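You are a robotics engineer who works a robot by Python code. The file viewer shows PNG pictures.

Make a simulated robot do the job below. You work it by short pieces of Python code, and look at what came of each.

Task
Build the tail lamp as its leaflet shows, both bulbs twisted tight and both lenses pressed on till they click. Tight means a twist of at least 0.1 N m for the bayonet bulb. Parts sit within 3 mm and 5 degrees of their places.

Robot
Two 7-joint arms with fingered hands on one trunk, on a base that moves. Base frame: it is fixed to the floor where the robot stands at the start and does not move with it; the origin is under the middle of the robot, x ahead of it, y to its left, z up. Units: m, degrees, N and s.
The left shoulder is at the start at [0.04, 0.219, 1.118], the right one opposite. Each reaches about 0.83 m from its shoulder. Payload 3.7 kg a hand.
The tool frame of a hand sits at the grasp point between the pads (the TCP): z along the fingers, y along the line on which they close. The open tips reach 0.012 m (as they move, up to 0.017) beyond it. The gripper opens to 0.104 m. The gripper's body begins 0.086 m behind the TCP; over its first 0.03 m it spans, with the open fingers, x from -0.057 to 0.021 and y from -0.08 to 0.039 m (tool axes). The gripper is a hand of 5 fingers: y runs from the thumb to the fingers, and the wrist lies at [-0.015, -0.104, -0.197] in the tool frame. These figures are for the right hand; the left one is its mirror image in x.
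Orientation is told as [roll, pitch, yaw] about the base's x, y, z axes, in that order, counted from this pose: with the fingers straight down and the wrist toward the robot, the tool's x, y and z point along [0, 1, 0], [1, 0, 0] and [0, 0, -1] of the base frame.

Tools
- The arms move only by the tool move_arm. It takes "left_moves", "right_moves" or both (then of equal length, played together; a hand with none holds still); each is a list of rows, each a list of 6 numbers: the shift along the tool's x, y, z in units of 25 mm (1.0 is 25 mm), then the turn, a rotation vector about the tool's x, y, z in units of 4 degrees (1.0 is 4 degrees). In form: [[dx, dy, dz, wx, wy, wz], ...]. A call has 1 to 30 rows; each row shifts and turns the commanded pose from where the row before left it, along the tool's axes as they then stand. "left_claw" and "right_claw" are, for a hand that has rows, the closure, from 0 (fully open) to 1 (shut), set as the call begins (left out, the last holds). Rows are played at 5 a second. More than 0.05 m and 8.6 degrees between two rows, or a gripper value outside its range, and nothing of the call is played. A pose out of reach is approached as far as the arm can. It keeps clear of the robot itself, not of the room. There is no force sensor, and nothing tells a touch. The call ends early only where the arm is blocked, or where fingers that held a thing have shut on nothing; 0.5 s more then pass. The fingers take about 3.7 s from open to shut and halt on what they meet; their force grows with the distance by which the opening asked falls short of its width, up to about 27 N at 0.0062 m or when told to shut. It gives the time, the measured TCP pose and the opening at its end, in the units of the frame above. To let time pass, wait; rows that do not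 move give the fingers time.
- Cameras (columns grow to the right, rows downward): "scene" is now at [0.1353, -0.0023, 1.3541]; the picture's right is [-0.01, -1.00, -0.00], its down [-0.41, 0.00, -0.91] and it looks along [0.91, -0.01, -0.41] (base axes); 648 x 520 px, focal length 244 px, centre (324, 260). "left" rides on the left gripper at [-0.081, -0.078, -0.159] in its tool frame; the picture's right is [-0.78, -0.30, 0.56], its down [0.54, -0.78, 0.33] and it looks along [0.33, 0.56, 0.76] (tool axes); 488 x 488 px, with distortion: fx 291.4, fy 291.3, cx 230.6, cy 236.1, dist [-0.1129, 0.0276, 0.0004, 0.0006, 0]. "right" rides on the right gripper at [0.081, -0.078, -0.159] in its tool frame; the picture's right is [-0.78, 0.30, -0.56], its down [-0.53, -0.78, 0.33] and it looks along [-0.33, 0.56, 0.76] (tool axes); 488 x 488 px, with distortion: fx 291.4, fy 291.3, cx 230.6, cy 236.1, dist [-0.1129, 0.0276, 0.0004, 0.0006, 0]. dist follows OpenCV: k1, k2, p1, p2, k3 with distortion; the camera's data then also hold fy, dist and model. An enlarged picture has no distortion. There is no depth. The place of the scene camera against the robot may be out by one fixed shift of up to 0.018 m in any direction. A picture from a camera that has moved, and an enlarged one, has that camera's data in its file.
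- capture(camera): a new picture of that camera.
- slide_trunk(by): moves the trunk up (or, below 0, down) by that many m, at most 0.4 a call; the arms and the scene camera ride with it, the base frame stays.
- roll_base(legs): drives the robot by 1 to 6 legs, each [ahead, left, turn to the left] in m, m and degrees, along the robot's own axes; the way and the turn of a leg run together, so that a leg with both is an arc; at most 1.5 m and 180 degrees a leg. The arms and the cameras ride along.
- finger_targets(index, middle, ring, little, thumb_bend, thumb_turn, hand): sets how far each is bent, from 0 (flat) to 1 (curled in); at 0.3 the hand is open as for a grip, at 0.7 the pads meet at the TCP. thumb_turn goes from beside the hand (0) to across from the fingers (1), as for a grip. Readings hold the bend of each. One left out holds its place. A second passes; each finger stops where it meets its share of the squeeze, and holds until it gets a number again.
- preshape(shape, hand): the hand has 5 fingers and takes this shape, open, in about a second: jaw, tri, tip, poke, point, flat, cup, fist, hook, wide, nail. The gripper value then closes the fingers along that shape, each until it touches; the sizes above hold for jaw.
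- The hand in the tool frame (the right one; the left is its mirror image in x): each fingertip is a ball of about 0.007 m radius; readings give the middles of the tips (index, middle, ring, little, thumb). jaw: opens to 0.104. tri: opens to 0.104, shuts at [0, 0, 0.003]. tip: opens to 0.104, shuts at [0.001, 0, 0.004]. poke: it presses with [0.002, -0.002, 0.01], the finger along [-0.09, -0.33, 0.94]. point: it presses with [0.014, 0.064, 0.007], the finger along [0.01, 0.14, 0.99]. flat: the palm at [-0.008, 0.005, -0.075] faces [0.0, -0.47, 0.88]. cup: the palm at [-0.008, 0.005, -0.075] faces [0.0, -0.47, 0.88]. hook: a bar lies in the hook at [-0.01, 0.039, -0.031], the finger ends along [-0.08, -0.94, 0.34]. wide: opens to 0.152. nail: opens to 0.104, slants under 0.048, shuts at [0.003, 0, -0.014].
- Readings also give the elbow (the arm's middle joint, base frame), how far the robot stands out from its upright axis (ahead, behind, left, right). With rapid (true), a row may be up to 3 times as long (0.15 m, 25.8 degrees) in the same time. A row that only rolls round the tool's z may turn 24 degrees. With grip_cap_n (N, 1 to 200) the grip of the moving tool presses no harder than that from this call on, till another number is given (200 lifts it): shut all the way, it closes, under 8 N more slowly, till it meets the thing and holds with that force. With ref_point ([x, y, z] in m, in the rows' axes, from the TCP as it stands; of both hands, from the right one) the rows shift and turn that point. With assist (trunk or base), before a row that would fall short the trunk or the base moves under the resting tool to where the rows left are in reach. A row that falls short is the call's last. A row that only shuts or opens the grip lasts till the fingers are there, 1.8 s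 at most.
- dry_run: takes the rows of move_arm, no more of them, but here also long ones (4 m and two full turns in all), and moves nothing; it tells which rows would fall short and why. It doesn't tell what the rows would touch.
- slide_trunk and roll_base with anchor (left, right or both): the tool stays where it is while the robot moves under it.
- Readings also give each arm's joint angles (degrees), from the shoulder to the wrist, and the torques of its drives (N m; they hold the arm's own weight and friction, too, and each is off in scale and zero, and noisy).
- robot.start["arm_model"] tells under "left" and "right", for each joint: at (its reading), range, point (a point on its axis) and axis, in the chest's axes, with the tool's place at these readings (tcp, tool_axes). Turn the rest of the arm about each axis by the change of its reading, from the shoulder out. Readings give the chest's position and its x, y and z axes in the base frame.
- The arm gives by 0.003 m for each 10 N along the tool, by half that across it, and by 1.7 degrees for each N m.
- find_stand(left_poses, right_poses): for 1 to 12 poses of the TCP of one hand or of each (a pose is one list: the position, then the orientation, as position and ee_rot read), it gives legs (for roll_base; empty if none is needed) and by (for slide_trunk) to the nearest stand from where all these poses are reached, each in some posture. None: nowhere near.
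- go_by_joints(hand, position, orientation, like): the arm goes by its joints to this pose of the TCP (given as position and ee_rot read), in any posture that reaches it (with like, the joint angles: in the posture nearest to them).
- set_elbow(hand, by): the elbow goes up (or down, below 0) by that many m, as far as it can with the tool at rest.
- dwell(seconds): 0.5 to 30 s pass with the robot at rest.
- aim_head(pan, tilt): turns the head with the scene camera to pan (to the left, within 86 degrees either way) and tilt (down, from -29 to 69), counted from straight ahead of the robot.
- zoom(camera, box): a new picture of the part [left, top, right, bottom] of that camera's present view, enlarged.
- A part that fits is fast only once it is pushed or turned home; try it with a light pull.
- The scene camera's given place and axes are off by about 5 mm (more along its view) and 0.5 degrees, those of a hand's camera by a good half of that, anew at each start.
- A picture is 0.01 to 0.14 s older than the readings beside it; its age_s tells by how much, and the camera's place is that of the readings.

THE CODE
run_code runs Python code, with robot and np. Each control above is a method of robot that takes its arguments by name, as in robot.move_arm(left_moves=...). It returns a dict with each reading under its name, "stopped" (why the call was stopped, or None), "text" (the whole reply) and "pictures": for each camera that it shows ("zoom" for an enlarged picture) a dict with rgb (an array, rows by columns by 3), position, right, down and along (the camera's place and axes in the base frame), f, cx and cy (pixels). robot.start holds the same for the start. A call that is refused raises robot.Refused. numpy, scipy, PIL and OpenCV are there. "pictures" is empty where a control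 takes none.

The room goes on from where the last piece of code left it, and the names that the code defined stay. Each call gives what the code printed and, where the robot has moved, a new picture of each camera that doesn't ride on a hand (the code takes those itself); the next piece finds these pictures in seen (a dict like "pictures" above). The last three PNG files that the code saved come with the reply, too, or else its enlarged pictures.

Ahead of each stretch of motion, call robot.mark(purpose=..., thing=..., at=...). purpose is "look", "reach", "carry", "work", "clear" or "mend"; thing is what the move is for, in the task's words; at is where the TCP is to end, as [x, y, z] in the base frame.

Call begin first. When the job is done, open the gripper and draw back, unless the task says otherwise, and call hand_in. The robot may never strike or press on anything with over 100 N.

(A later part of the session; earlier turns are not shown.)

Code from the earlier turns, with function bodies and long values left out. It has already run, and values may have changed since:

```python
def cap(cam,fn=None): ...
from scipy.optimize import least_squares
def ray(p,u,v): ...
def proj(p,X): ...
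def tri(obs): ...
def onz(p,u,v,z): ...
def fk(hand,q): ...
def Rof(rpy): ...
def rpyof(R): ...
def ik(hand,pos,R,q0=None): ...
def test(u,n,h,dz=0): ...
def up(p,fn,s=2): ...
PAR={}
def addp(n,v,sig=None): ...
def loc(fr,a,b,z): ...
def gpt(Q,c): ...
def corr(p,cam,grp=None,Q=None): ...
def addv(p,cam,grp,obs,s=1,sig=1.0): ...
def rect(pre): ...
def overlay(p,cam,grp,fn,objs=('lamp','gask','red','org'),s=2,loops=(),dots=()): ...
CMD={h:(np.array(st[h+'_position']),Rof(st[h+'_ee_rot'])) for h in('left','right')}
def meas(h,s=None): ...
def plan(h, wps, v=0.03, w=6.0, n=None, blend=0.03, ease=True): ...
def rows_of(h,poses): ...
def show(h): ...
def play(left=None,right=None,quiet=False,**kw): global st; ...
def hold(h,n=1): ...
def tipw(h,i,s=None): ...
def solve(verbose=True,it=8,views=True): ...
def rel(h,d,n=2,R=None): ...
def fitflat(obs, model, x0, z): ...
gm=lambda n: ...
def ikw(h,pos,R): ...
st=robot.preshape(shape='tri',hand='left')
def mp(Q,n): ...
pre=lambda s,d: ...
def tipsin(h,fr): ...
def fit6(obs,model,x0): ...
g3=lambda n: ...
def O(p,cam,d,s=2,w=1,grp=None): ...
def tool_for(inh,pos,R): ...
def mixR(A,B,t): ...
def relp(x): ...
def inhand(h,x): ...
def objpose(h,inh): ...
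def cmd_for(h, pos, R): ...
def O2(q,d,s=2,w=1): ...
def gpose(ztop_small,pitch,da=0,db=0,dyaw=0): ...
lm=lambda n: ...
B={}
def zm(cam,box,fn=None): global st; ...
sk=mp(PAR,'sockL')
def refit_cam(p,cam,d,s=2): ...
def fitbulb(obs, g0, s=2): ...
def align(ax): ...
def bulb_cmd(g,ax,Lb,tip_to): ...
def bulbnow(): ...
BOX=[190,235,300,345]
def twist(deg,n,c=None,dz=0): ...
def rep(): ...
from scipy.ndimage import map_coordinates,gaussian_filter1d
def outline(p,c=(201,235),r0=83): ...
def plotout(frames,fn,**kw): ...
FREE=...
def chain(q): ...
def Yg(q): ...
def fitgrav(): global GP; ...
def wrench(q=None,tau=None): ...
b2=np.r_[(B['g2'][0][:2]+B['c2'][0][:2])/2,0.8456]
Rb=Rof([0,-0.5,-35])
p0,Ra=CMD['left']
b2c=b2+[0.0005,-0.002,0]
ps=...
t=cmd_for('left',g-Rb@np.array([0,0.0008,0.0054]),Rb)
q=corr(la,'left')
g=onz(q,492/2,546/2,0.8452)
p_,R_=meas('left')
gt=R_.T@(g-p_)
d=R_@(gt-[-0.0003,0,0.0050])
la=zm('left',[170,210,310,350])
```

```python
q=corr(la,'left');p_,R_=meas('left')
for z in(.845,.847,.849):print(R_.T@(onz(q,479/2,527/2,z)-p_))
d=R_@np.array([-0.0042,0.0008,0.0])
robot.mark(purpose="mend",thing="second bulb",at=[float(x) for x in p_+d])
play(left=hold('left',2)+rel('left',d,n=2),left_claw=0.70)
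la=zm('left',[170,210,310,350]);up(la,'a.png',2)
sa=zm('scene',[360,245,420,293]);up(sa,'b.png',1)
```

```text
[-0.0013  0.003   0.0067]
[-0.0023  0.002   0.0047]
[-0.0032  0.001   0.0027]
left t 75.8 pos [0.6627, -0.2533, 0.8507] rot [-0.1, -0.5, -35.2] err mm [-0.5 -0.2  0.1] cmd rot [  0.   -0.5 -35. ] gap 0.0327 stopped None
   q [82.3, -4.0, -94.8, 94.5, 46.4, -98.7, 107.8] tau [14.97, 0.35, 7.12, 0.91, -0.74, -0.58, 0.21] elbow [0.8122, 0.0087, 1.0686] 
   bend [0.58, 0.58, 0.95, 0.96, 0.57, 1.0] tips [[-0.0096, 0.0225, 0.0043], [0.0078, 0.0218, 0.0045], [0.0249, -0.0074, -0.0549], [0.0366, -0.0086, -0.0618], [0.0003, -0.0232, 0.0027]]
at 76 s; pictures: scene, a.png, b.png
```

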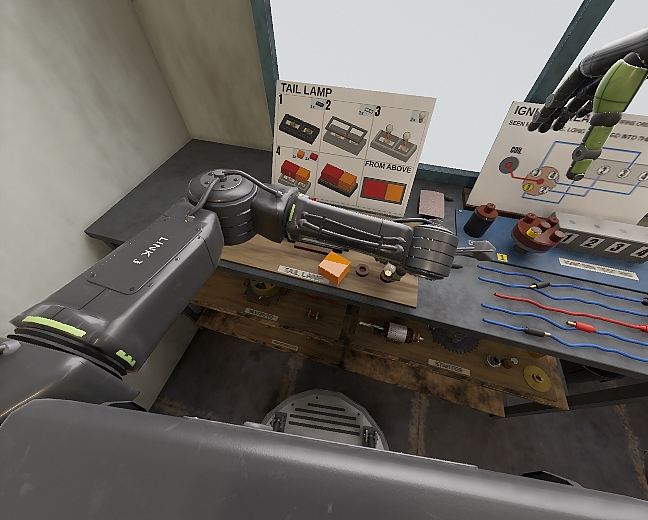

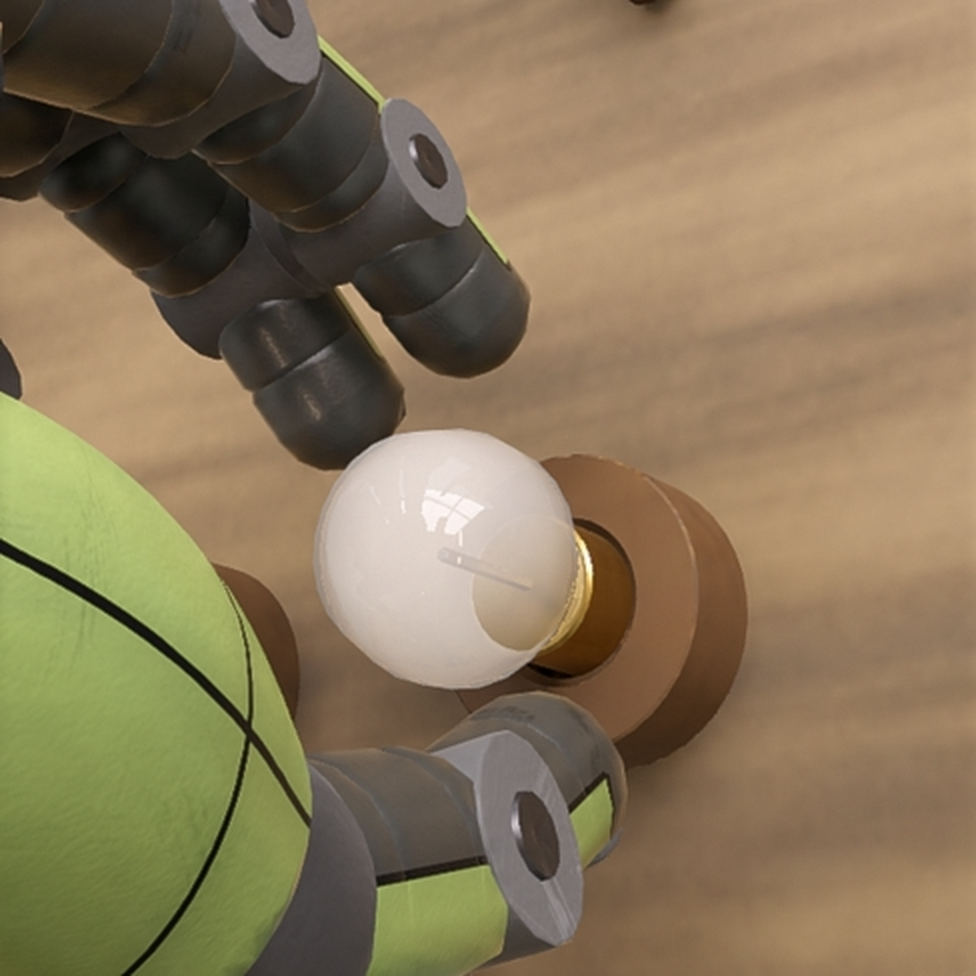

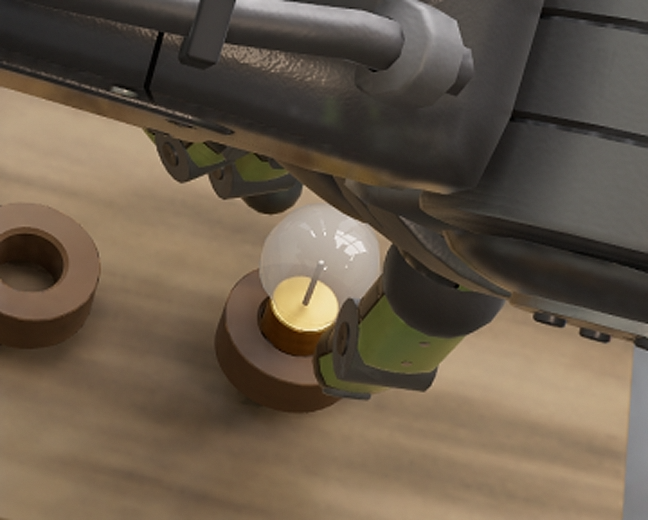

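```python
d=np.array([0,0,0.002])
play(left=rel('left',d,n=1)+[(CMD['left'][0]+d,CMD['left'][1])]*4,left_claw=0.88,grip_cap_n=12)
la=zm('left',[170,210,310,350]);up(la,'a.png',2)
```

```text
left t 77.3 pos [0.6617, -0.2536, 0.8528] rot [-0.1, -0.5, -35.2] err mm [-1.5 -0.5  0.2] cmd rot [  0.   -0.5 -35. ] gap 0.0195 stopped None
   q [82.4, -4.0, -94.6, 94.6, 46.5, -98.9, 107.8] tau [15.22, 0.22, 7.18, 0.64, -0.69, -0.55, 0.17] elbow [0.8128, 0.0071, 1.0697] 
   bend [0.65, 0.62, 1.0, 1.0, 0.62, 1.0] tips [[-0.0093, 0.0135, 0.0033], [0.0091, 0.0167, 0.0041], [0.0235, -0.0075, -0.0626], [0.0365, -0.008, -0.0677], [-0.0002, -0.0159, 0.0025]]
at 77 s; pictures: scene, a.png
```

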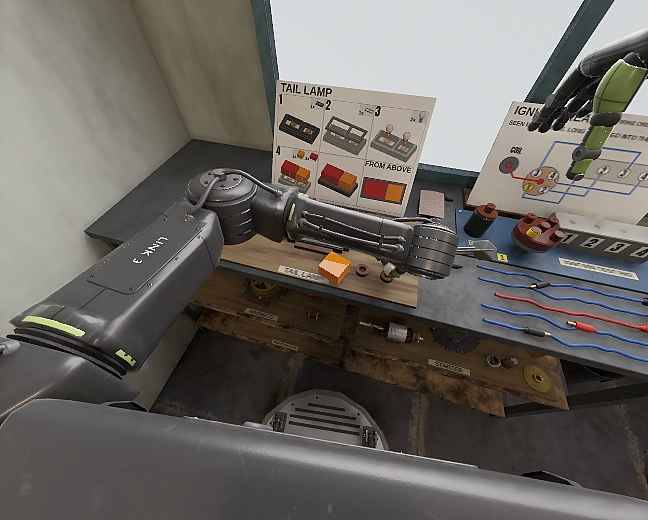

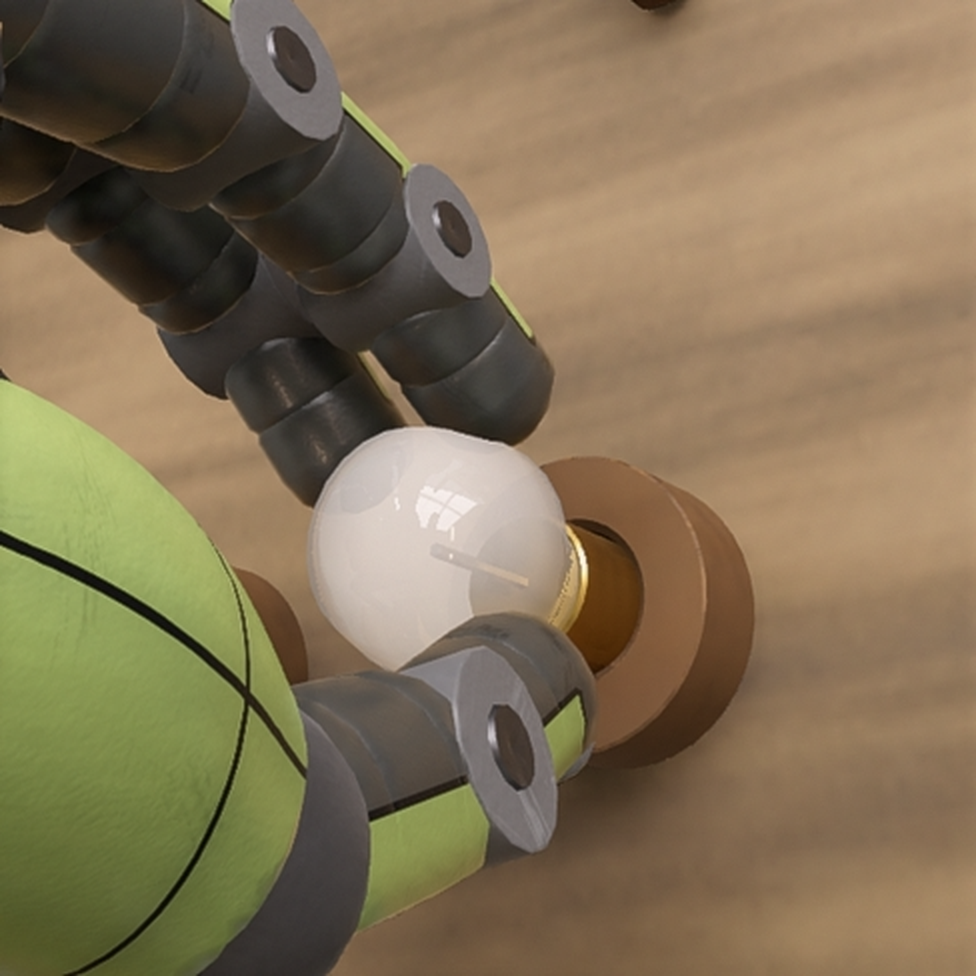

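```python
sk=mp(PAR,'sockS')
robot.mark(purpose="carry",thing="second bulb",at=[float(sk[0]),float(sk[1]),0.855])
p0,Ra=CMD['left'];e_=sk-Rb@np.array([0.0022,0.0008,0])+[0.0004,-0.001,0]
ps=plan('left',[(np.r_[p0[:2],0.908],Rb),(np.r_[e_[:2],0.906],Rb),(np.r_[e_[:2],0.879],Rb)],v=0.016,blend=0.014);print(len(ps))
play(left=ps);FREE.append((st['left_joint angles'],st['left_joint torques']))
la=zm('left',[170,205,340,375]);up(la,'a.png',2)
sa=zm('scene',[282,200,362,264]);up(sa,'b.png',2)
```

```text
20
left t 81.6 pos [0.8313, -0.2201, 0.8795] rot [-0.1, -0.4, -35.2] err mm [0.1 1.3 0.5] cmd rot [  0.   -0.5 -35. ] gap 0.0199 stopped None
   q [85.6, 20.4, -91.0, 99.1, 48.0, -88.0, 90.5] tau [17.2, 1.23, 7.62, 0.5, -0.83, -0.25, 0.22] elbow [0.9004, 0.1077, 1.0854] 
   bend [0.65, 0.62, 1.0, 1.0, 0.62, 1.0] tips [[-0.0093, 0.0135, 0.0033], [0.0091, 0.0167, 0.0041], [0.025, -0.0041, -0.0653], [0.0363, -0.0063, -0.0697], [0.0005, -0.0163, 0.0021]]
at 82 s; pictures: scene, a.png, b.png
```

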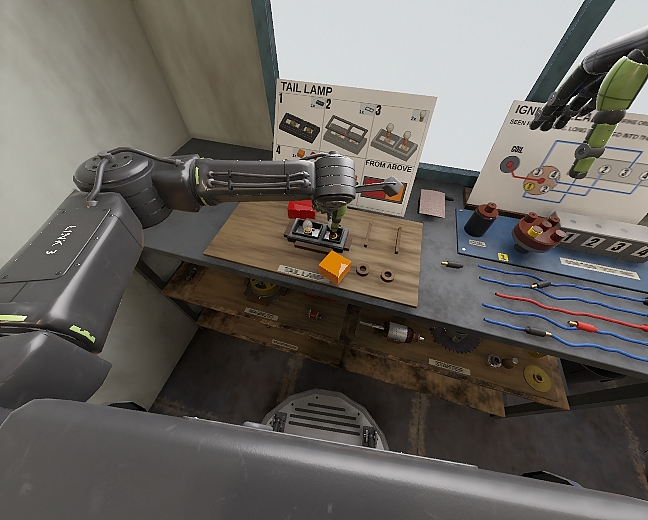

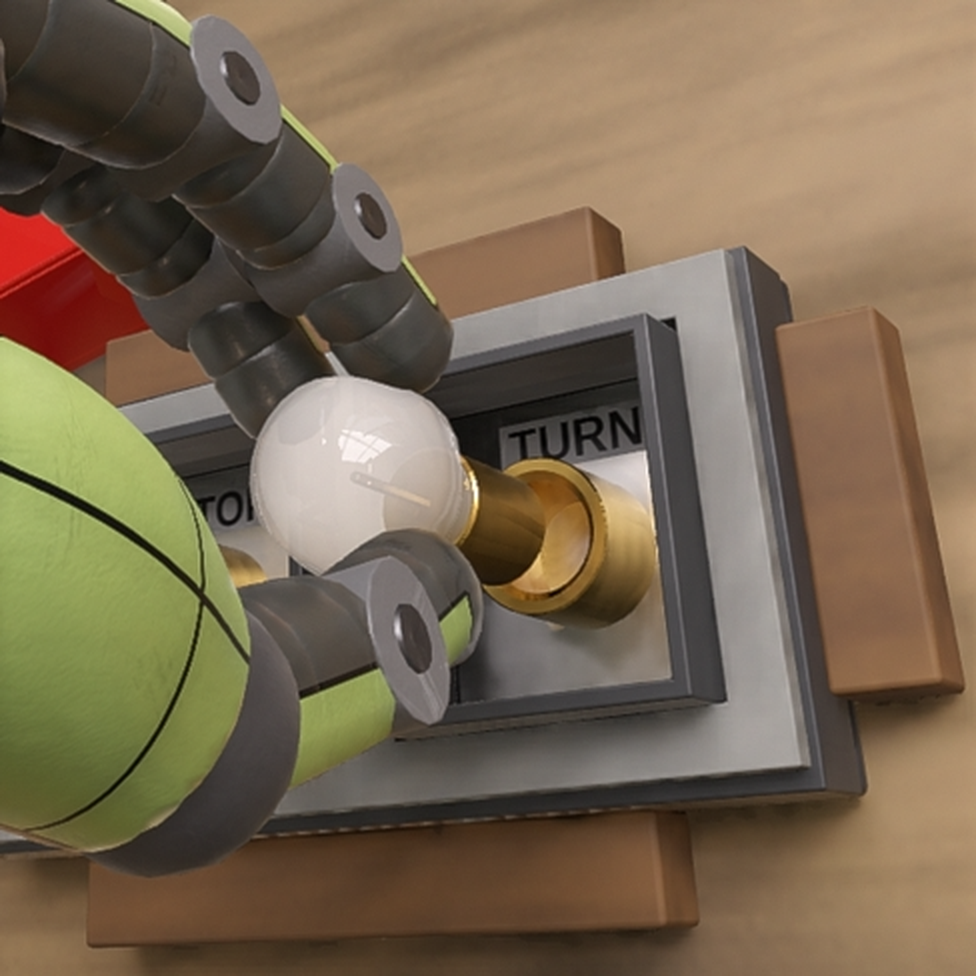

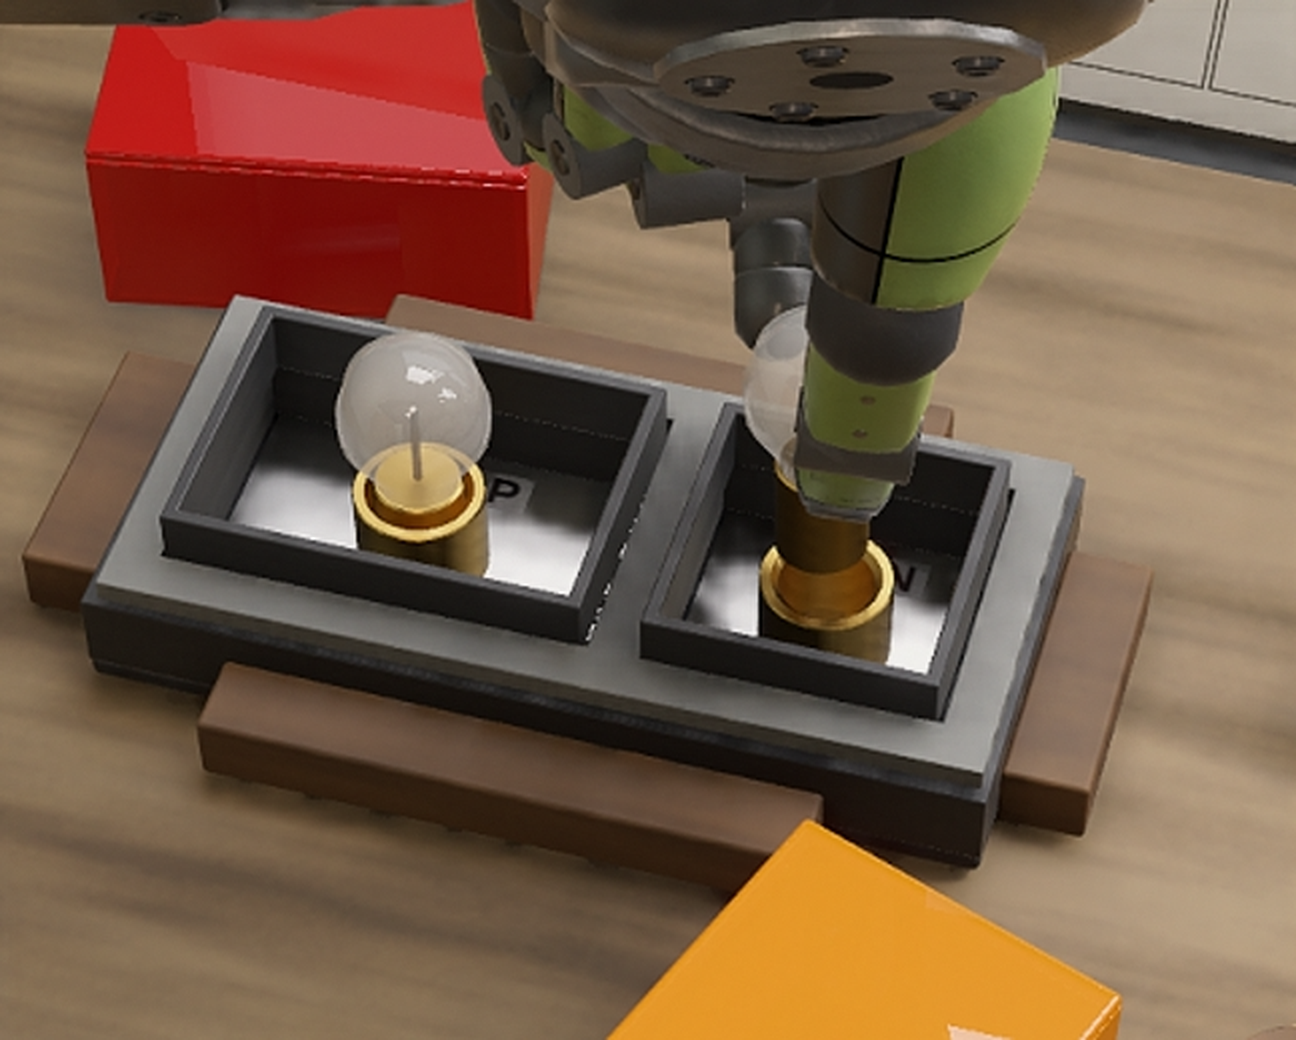

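```python
ql=refit_cam(la,'left',{'sockS':(540,536),'S_back_right':(644,313),'S_front_right':(690,697),'base_back_right':(744,246),'base_front_right':(826,789)})
qs=refit_cam(sa,'scene',{'sockL':(420,493),'sockS':(827,579),'L_back_right':(665,389),'L_front_right':(582,612),'S_back_left':(724,402),'S_front_left':(640,623),'L_front_left':(160,516),'L_back_left':(262,306),'S_front_right':(939,689),'S_back_right':(1011,460),'base_front_right':(985,803)})
ob=[(ql,'g',358,481),(ql,'f',428,505)]+[(ql,'cb',*p) for p in[(546,526),(538,557),(515,579),(535,490)]]+[(ql,'cs',485,464)]+[(qs,'gs',*p) for p in[(744,390),(760,333),(800,307),(760,438)]]+[(qs,'cb',*p) for p in[(793,564),(822,573),(850,564)]]+[(qs,'cs',776,490),(qs,'cs',776,530),(qs,'cs',868,528)]
g,ax,Lb=fitbulb(ob,sk+[0,0,.042]);tip=g+Lb*ax;print('cap bottom - socket',(tip-sk)*1000,'globe-socket',(g-sk)*1000)
p_,R_=meas('left');bt=(R_.T@(g-p_),R_.T@ax);print(bt)
sL=mp(PAR,'sockL');print([(z,proj(qs,sL+[0,0,z])[0]*2) for z in(.003,.004,.018,.019)])
```

```text
left refit [-0.1 -0.6 -1.4  0.  -0.4  0.5] res [-2.  -0.2  0.8 -0.2  0.8 -0.6  0.2  0.4  0.1  0.6]
scene refit [-0.1 -0.5 -0.1 -0.2  0.5  0.3] res [-0.2 -0.1  0.1  0.2 -0.7  0.2 -2.6 -2.   1.1  0.1  1.1 -0.4  0.1  1.   0.7  0.4  0.2 -1.3  0.3  0.6 -0.   1.3]
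globe [ 0.8342 -0.2181  0.8751] tilt deg [-2.1  0. ] len 0.0326 r 0.0075 rms 0.27
cap bottom - socket [ 0.2266  1.0142 10.1635] globe-socket [ 1.3925  0.9957 42.6995]
(array([0.0033, 0.0011, 0.0044]), array([-0.0184, -0.0366,  0.9992]))
[(0.003, array([418.595 , 480.0766])), (0.004, array([418.2908, 475.832 ])), (0.018, array([413.9506, 415.2717])), (0.019, array([413.6347, 410.8633]))]
at 82 s; pictures: none, as the robot has not moved
```

```python
t=bulb_cmd(g,ax,Lb,sk+[0,0.0003,0.0015])
play(left=plan('left',[t],n=4,ease=False,blend=0));rep();FREE.append((st['left_joint angles'],st['left_joint torques']))
la=zm('left',BOX);up(la,'a.png',1)
sa=zm('scene',[312,212,362,252]);up(sa,'b.png',1)
```

```text
left t 82.9 pos [0.8284, -0.2215, 0.8696] rot [1.3, -2.1, -35.4] err mm [-1.3  0.6 -0.7] cmd rot [  1.2  -2.2 -35. ] gap 0.0184 stopped None
   q [85.0, 19.1, -92.4, 99.0, 45.5, -88.8, 91.6] tau [16.83, 1.45, 7.54, 0.71, -0.78, -0.44, 0.2] elbow [0.8959, 0.1021, 1.0821] 
   bend [0.64, 0.62, 1.0, 1.0, 0.63, 1.0] tips [[-0.0095, 0.0146, 0.0042], [0.0091, 0.0167, 0.0041], [0.0252, -0.0039, -0.0655], [0.0367, -0.006, -0.0707], [0.0005, -0.0163, 0.0021]]
tip-socket [-1.3 -0.3  0.4] globe [-1.3 -0.4 32.9]
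at 83 s; pictures: scene, a.png, b.png
```

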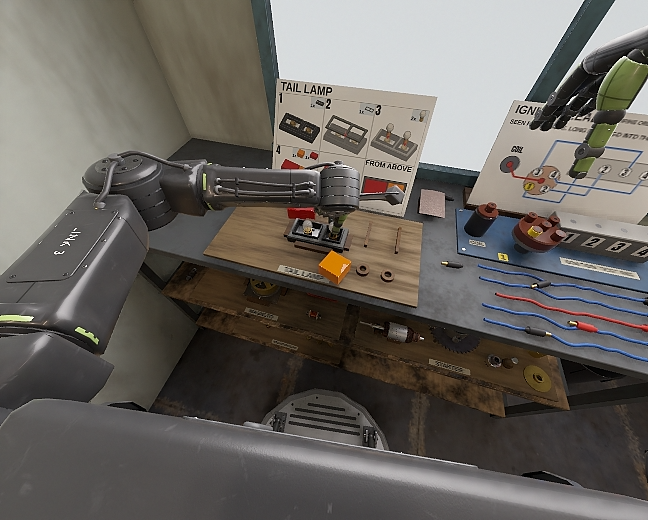

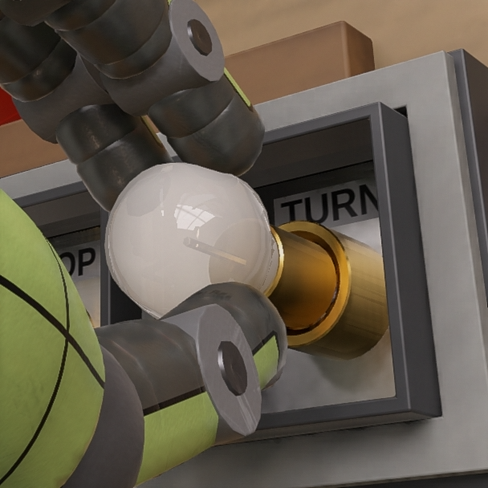

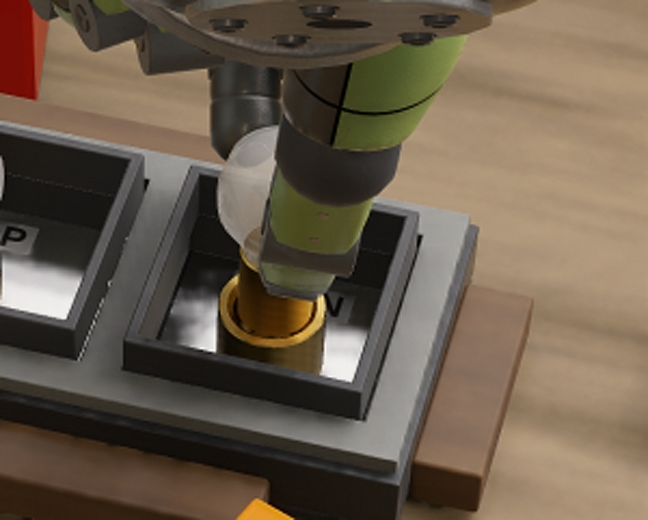

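```python
fitgrav()
robot.mark(purpose="work",thing="second bulb",at=[float(sk[0]),float(sk[1]),0.855])
p0,Ra=CMD['left']
play(left=plan('left',[(p0+[0.0004,0.0002,-0.002],Ra),(p0+[0.0004,0.0002,-0.0195],Ra)],v=0.003,ease=False,blend=0),left_claw=0.92,grip_cap_n=16)
rep();wrench()
la=zm('left',BOX);up(la,'a.png',2);frames=[la]
```

```text
resid [0.264  0.3359 0.1734 0.1402 0.0599 0.0685 0.026 ]
left t 84.7 pos [0.8296, -0.2218, 0.8549] rot [1.3, -2.2, -35.2] err mm [-0.5  0.1  4.1] cmd rot [  1.2  -2.2 -35. ] gap 0.0166 stopped None
   q [83.4, 19.0, -93.9, 98.3, 43.5, -87.2, 92.6] tau [13.57, 1.72, 5.28, 0.3, -0.04, -0.4, 0.04] elbow [0.8954, 0.1008, 1.0784] 
   bend [0.66, 0.63, 1.0, 1.0, 0.63, 1.0] tips [[-0.0087, 0.0121, 0.0033], [0.0103, 0.0173, 0.0037], [0.0252, -0.0039, -0.0655], [0.0372, -0.0047, -0.0708], [0.001, -0.015, 0.0018]]
tip-socket [ -0.   -0.6 -14.3] globe [-0.1 -0.7 18.2]
applied F [ 0.4  0.4 -6.4] Tz -0.096 +- 0.036
at 85 s; pictures: scene, a.png
```

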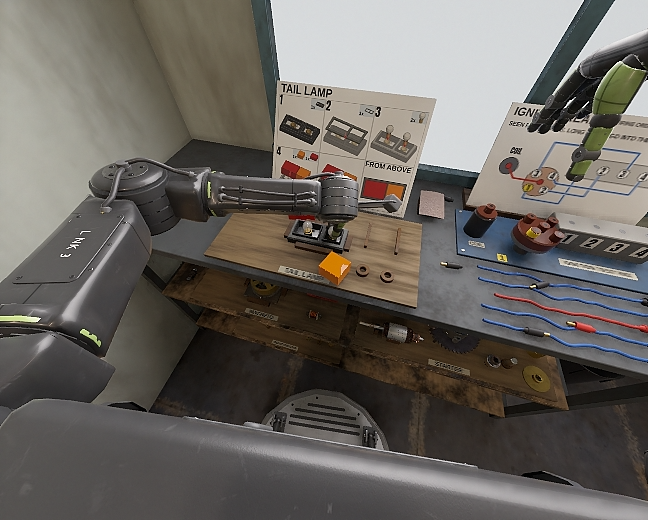

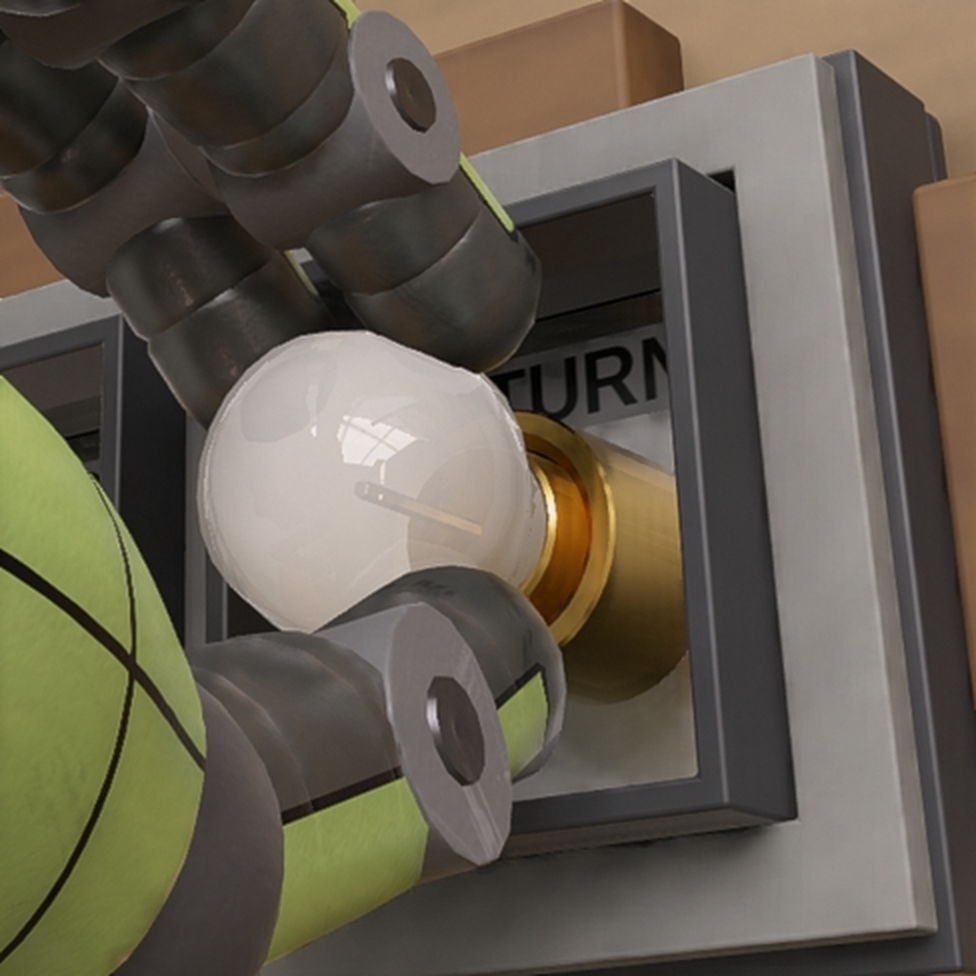

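```python
p0,Ra=CMD['left'];first=(p0+[0,0,-0.0012],Ra)
ps=[first]+[(p+[0,0,-0.0012],R) for p,R in twist(-64,10)]
play(left=ps);rep();wrench()
la=zm('left',BOX);up(la,'a.png',2);frames.append(la);plotout(frames,'b.png',c=(182,246))
```

```text
left t 87.2 pos [0.8306, -0.219, 0.8552] rot [1.4, -2.5, -98.9] err mm [ 0.7 -1.   5.6] cmd rot [  1.2  -2.2 -99. ] gap 0.0175 stopped None
   q [86.9, 33.2, -97.7, 95.3, 76.1, -42.2, 14.0] tau [12.96, 1.11, 5.73, 0.08, -0.06, 0.2, 0.04] elbow [0.9272, 0.1751, 1.0951] 
   bend [0.66, 0.64, 1.0, 1.0, 0.62, 1.0] tips [[-0.0098, 0.0124, 0.0046], [0.0099, 0.0156, 0.0032], [0.0252, -0.0039, -0.0655], [0.0372, -0.0047, -0.0708], [-0.0009, -0.0155, 0.0014]]
tip-socket [  1.2  -2.  -14. ] globe [ 1.  -1.8 18.5]
applied F [-0.4 -2.5 -7.3] Tz -0.148 +- 0.039
at 87 s; pictures: scene, a.png, b.png
```

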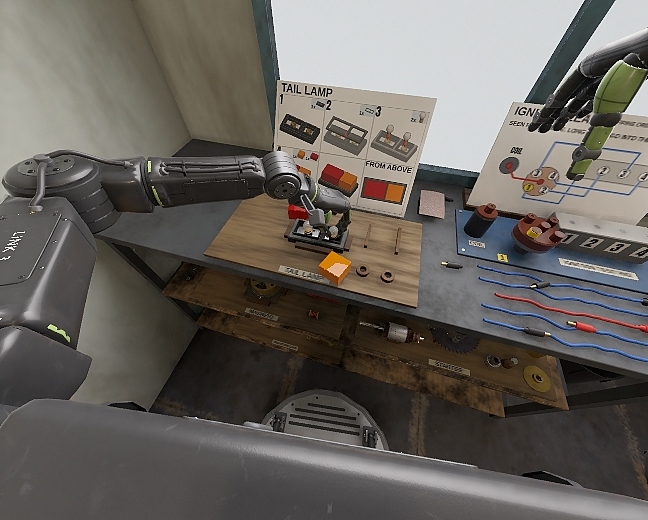

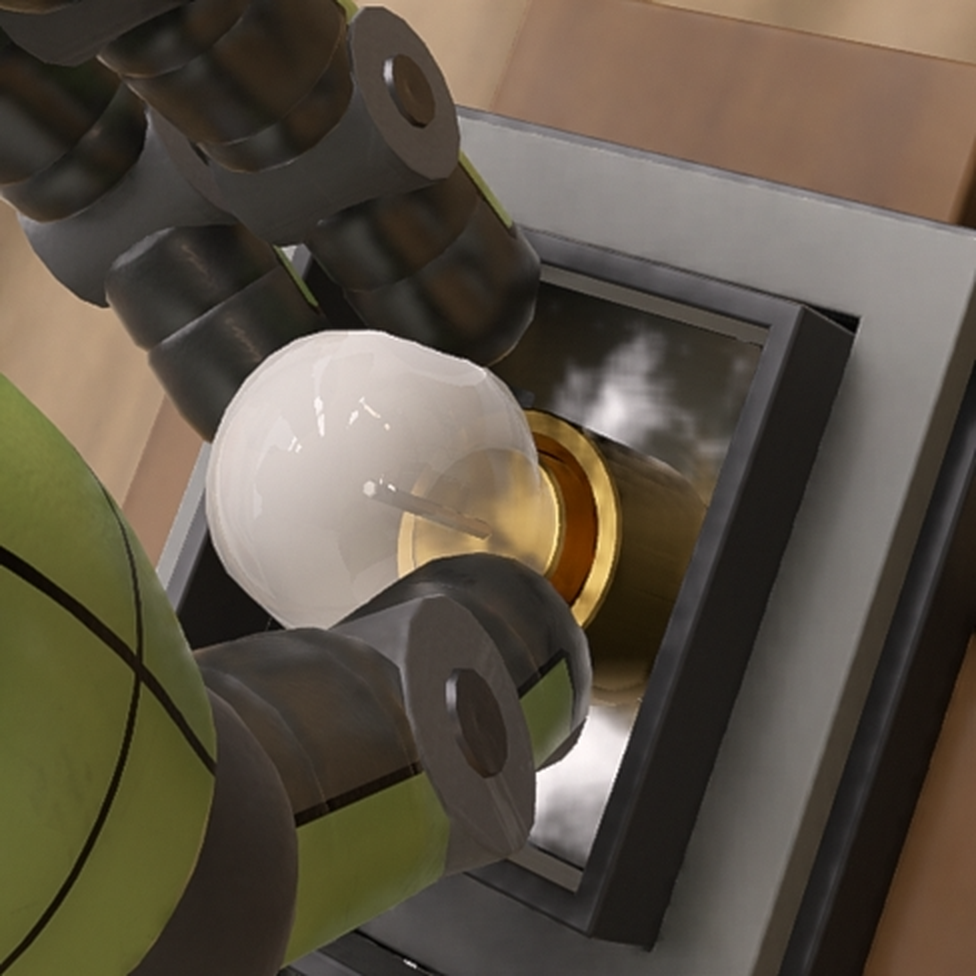

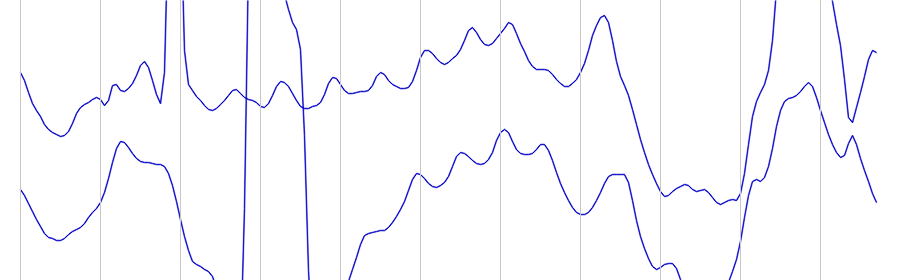

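```python
play(left=twist(-11,3));rep();wrench()
la=zm('left',BOX);up(la,'a.png',2);frames.append(la);plotout(frames,'b.png',c=(187,245))
```

```text
left t 88.4 pos [0.8319, -0.2182, 0.8543] rot [1.2, -2.3, -109.6] err mm [ 1.6 -0.7  4.7] cmd rot [   1.2   -2.2 -110. ] gap 0.0171 stopped None
   q [85.2, 32.8, -95.0, 90.5, 90.1, -43.2, -8.4] tau [12.42, 1.27, 4.89, 0.22, 0.09, -0.48, 0.01] elbow [0.9258, 0.1726, 1.0879] 
   bend [0.66, 0.64, 1.0, 1.0, 0.63, 1.0] tips [[-0.0098, 0.0124, 0.0046], [0.0099, 0.0156, 0.0032], [0.0252, -0.0039, -0.0655], [0.0372, -0.0047, -0.0708], [-0.0009, -0.0155, 0.0014]]
tip-socket [  2.   -1.7 -14.9] globe [ 1.9 -1.5 17.6]
applied F [-0.3  0.3 -7.9] Tz -0.154 +- 0.039
at 88 s; pictures: scene, a.png, b.png
```

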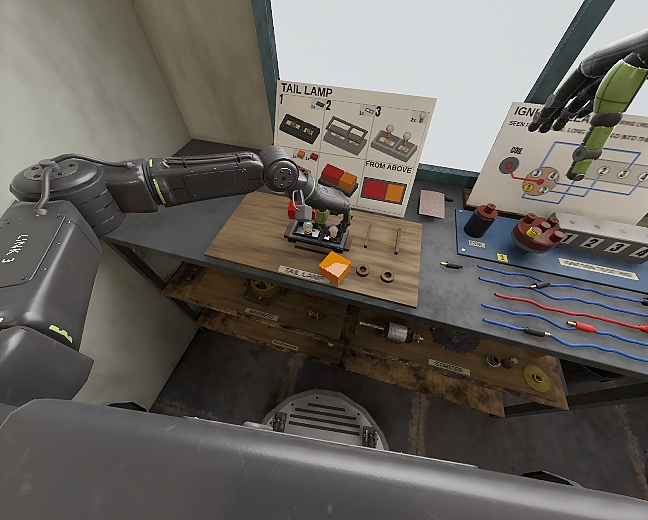

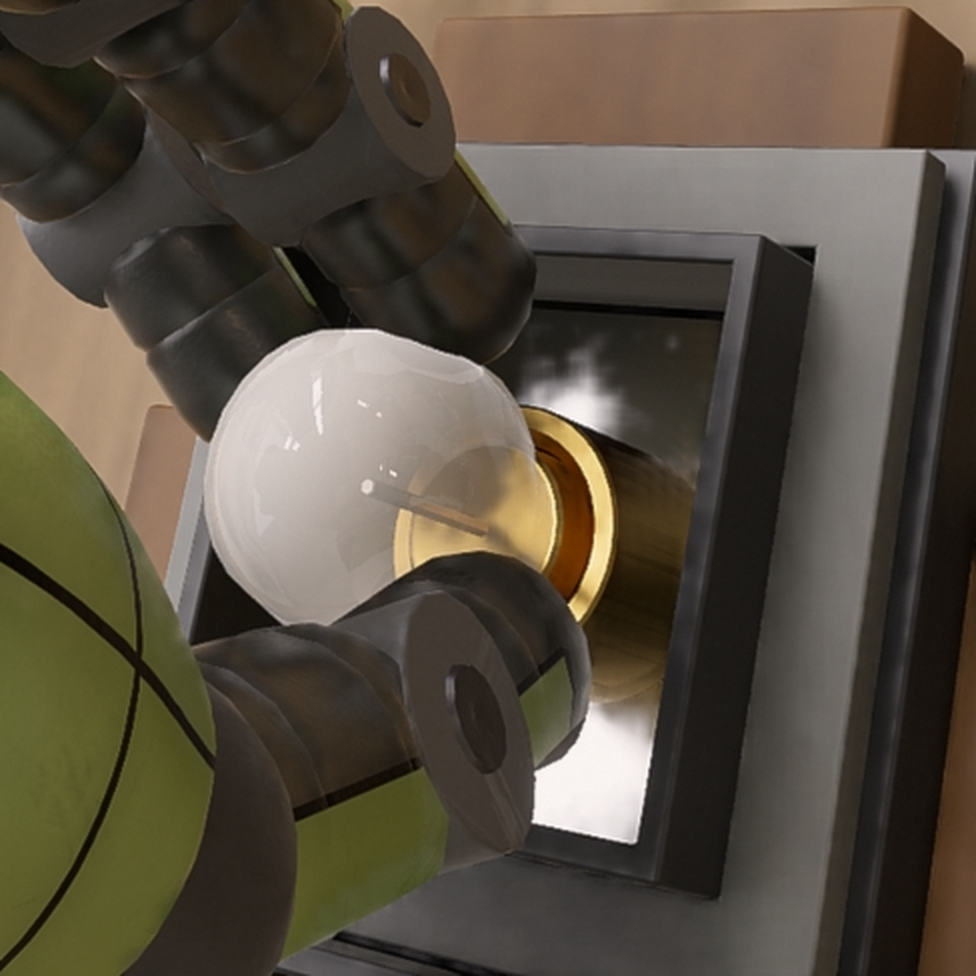

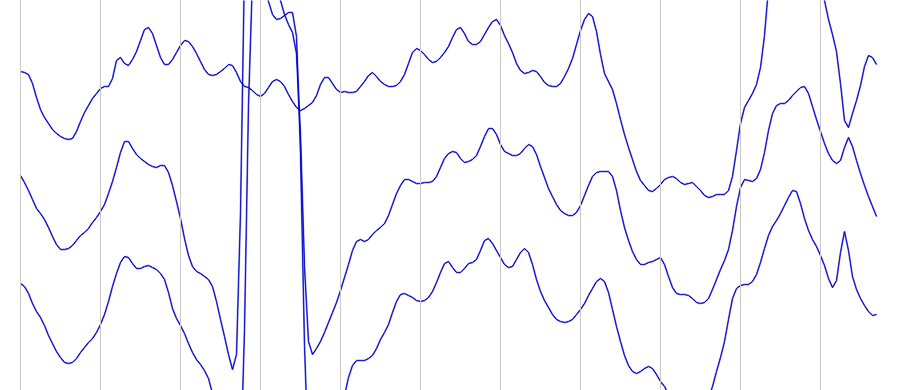

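```python
def outline(p,c=(201,235),r0=83,a0=125,a1=340):
    im=p['rgb'][:,:,2].astype(float);th=np.radians(np.arange(a0,a1,1.));c=np.array(c,float);r=np.full(len(th),float(r0));W=12
    for it in range(3):
        out=[]
        for t,rc in zip(th,r):
            rr=np.arange(rc-W,rc+W,.05);v=map_coordinates(im,[c[1]+rr*np.sin(t),c[0]+rr*np.cos(t)],order=1);d=gaussian_filter1d(v,16,order=1);out.append(rr[d.argmin()])
        out=np.array(out);A=np.c_[np.ones_like(th),np.cos(th),np.sin(th)]
        k=least_squares(lambda k:A@k-out,[r0,0,0],loss='cauchy',f_scale=.7).x;c=c+k[1:];r[:]=k[0];W=3.5
    return out-A@k,c
play(left=twist(-10,3));rep();wrench()
la=zm('left',BOX);up(la,'a.png',2);frames.append(la);plotout(frames,'b.png',c=(187,245))
```

```text
left t 89.5 pos [0.8319, -0.2183, 0.8544] rot [1.3, -2.8, -119.8] err mm [ 1.1 -1.3  4.8] cmd rot [   1.2   -2.2 -120. ] gap 0.0167 stopped None
   q [83.7, 31.9, -92.5, 85.5, 101.3, -46.6, -27.8] tau [12.55, 1.13, 4.8, 0.79, 0.02, -0.63, 0.03] elbow [0.9248, 0.1688, 1.0825] 
   bend [0.65, 0.63, 1.0, 1.0, 0.63, 1.0] tips [[-0.009, 0.014, 0.0041], [0.0089, 0.0162, 0.0038], [0.0252, -0.0039, -0.0655], [0.0372, -0.0047, -0.0708], [-0.0022, -0.0147, 0.0023]]
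tip-socket [  1.4  -2.5 -14.8] globe [ 1.4 -2.1 17.7]
applied F [-0.7  0.8 -7.8] Tz -0.167 +- 0.039
at 89 s; pictures: scene, a.png, b.png
```

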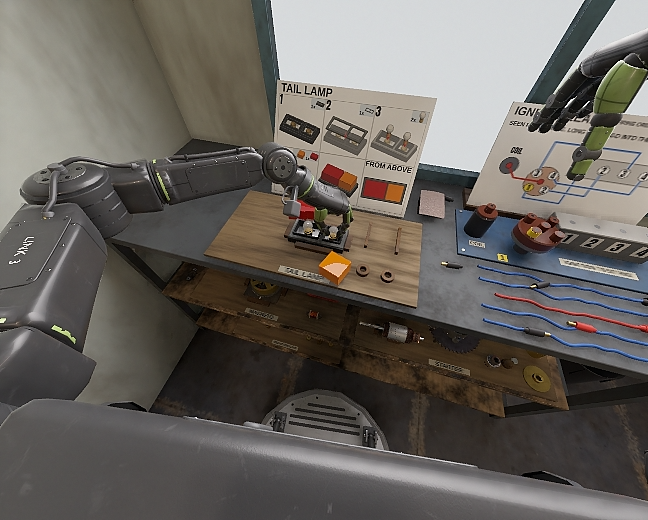

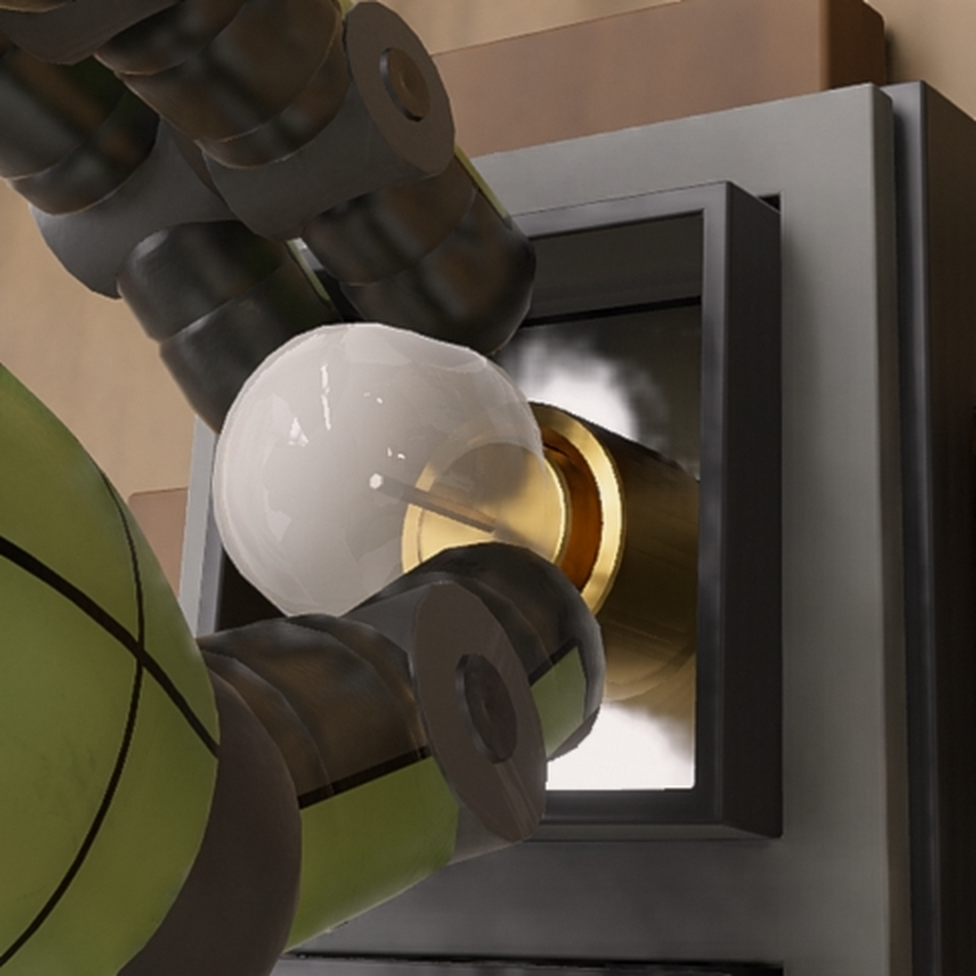

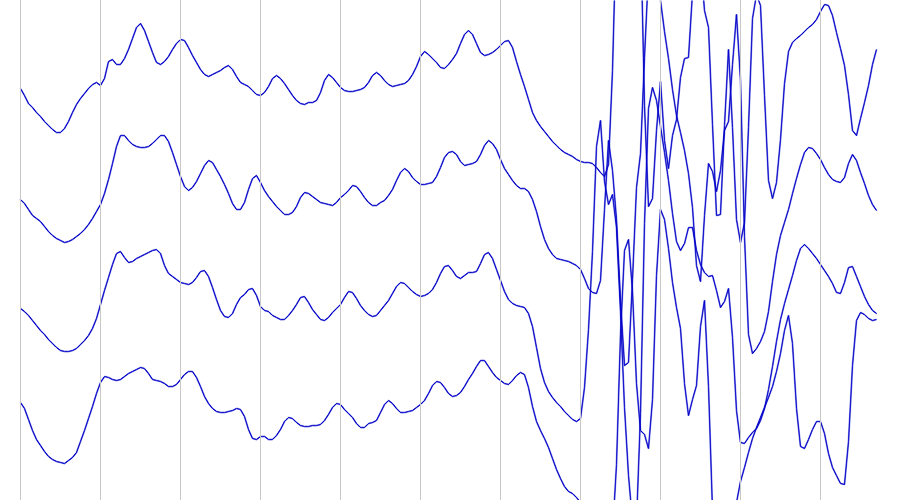

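```python
play(left=twist(-7,2));rep();wrench()
la=zm('left',BOX);up(la,'a.png',2);frames.append(la);plotout(frames,'b.png',c=(187,245),a1=262)
```

```text
left t 90.3 pos [0.8318, -0.2167, 0.856] rot [1.2, -2.7, -126.1] err mm [0.6 0.  6.4] cmd rot [   1.2   -2.2 -127. ] gap 0.0177 stopped None
   q [82.1, 30.6, -89.8, 81.8, 106.1, -51.1, -38.3] tau [13.25, 0.29, 3.86, 1.13, 0.07, -0.91, -0.12] elbow [0.9229, 0.1613, 1.0733] 
   bend [0.64, 0.64, 1.0, 1.0, 0.63, 1.0] tips [[-0.009, 0.014, 0.0041], [0.0089, 0.0162, 0.0038], [0.0252, -0.0039, -0.0655], [0.0372, -0.0047, -0.0708], [-0.003, -0.0154, 0.0015]]
tip-socket [  0.9  -1.1 -13.2] globe [ 1.  -0.7 19.3]
applied F [-1.2  1.2 -8.8] Tz -0.389 +- 0.038
at 90 s; pictures: scene, a.png, b.png
```

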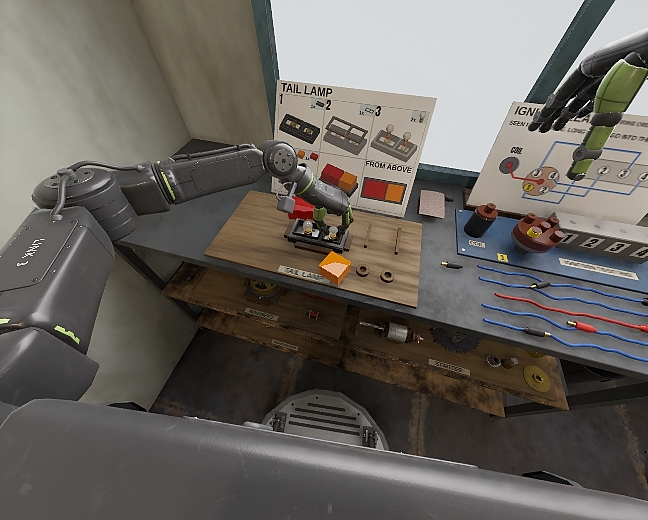

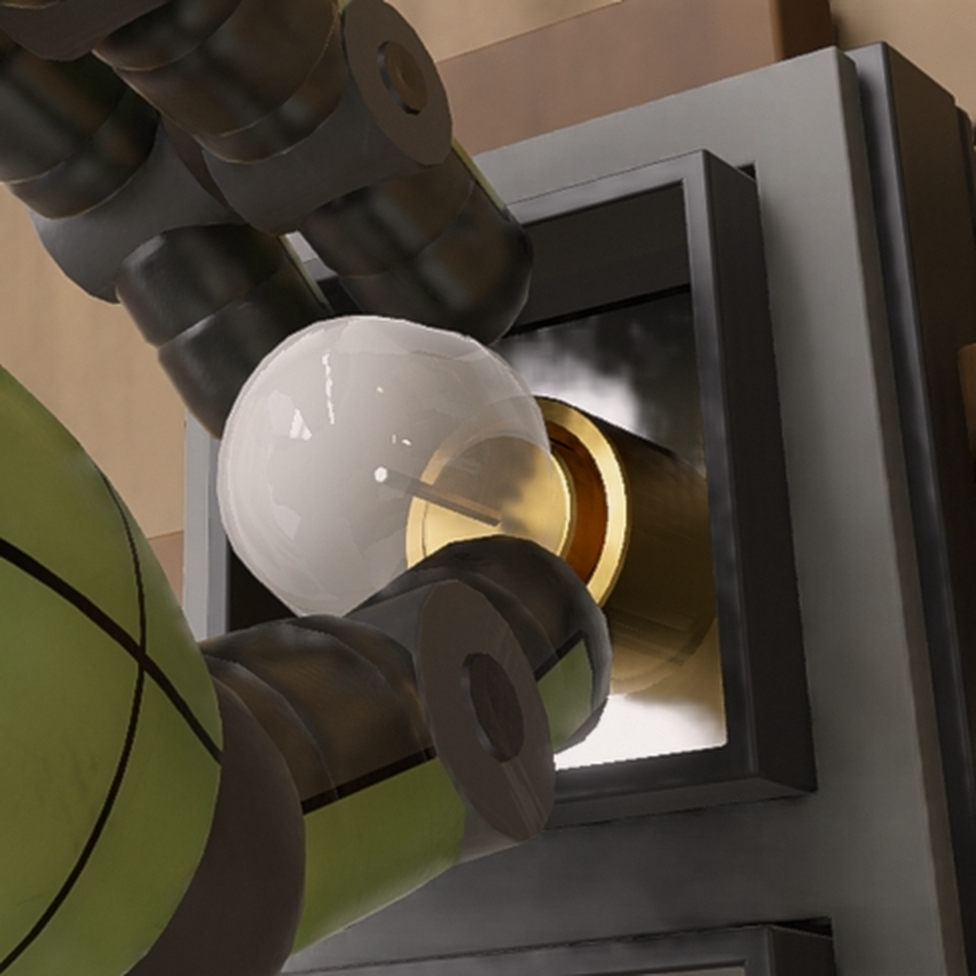

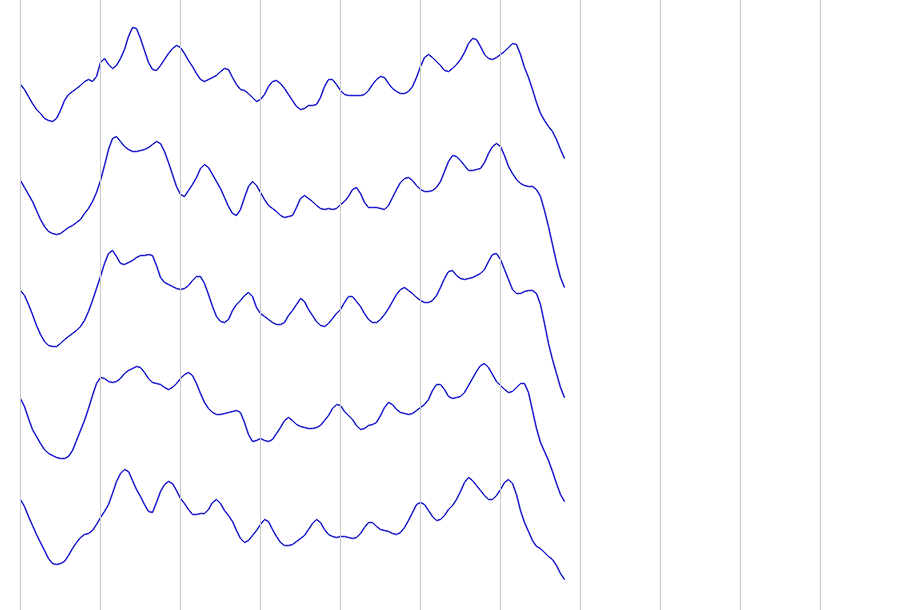

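```python
s_a=zm('scene',[282,200,362,264]);up(s_a,'a.png',1)
play(left=twist(2,3,dz=0.009));rep();wrench()
s_b=zm('scene',[282,200,362,264]);up(s_b,'b.png',1)
la=zm('left',BOX);up(la,'c.png',1)
oy=np.degrees(PAR['org'][2]);Ro=Rof([0,-0.7,oy-90]);oc=np.r_[PAR['org'][:2],0.868]
print(ikw('left',oc,Ro),ikw('left',oc,Rof([0,0,oy+90])))
```

```text
left t 91.2 pos [0.8319, -0.2162, 0.8569] rot [1.3, -2.2, -124.6] err mm [ 0.8  0.6 -1.7] cmd rot [   1.2   -2.2 -125. ] gap 0.0165 stopped None
   q [82.9, 31.1, -90.4, 83.5, 104.4, -50.5, -34.9] tau [18.42, 1.44, 8.61, 1.93, 0.79, 0.06, 0.09] elbow [0.9224, 0.1632, 1.0773] 
   bend [0.64, 0.63, 1.0, 1.0, 0.63, 1.0] tips [[-0.0088, 0.0146, 0.0032], [0.0089, 0.0162, 0.0038], [0.0252, -0.0039, -0.0655], [0.0372, -0.0047, -0.0708], [0.0012, -0.0149, 0.0006]]
tip-socket [  1.3  -0.3 -12.3] globe [ 1.2 -0.2 20.2]
applied F [-1.2  2.4  3.3] Tz -0.257 +- 0.038
(array([ 79.,  27., -83.,  86., 114., -73., -64.]), np.float64(0.0), 42, array([0.8238, 0.4231, 1.0607])) (array([ 107.,   -1., -117.,   96.,   88.,  -96.,  154.]), np.float64(0.0), 18, array([0.6785, 0.4637, 1.1954]))
at 91 s; pictures: scene, a.png, b.png, c.png
```

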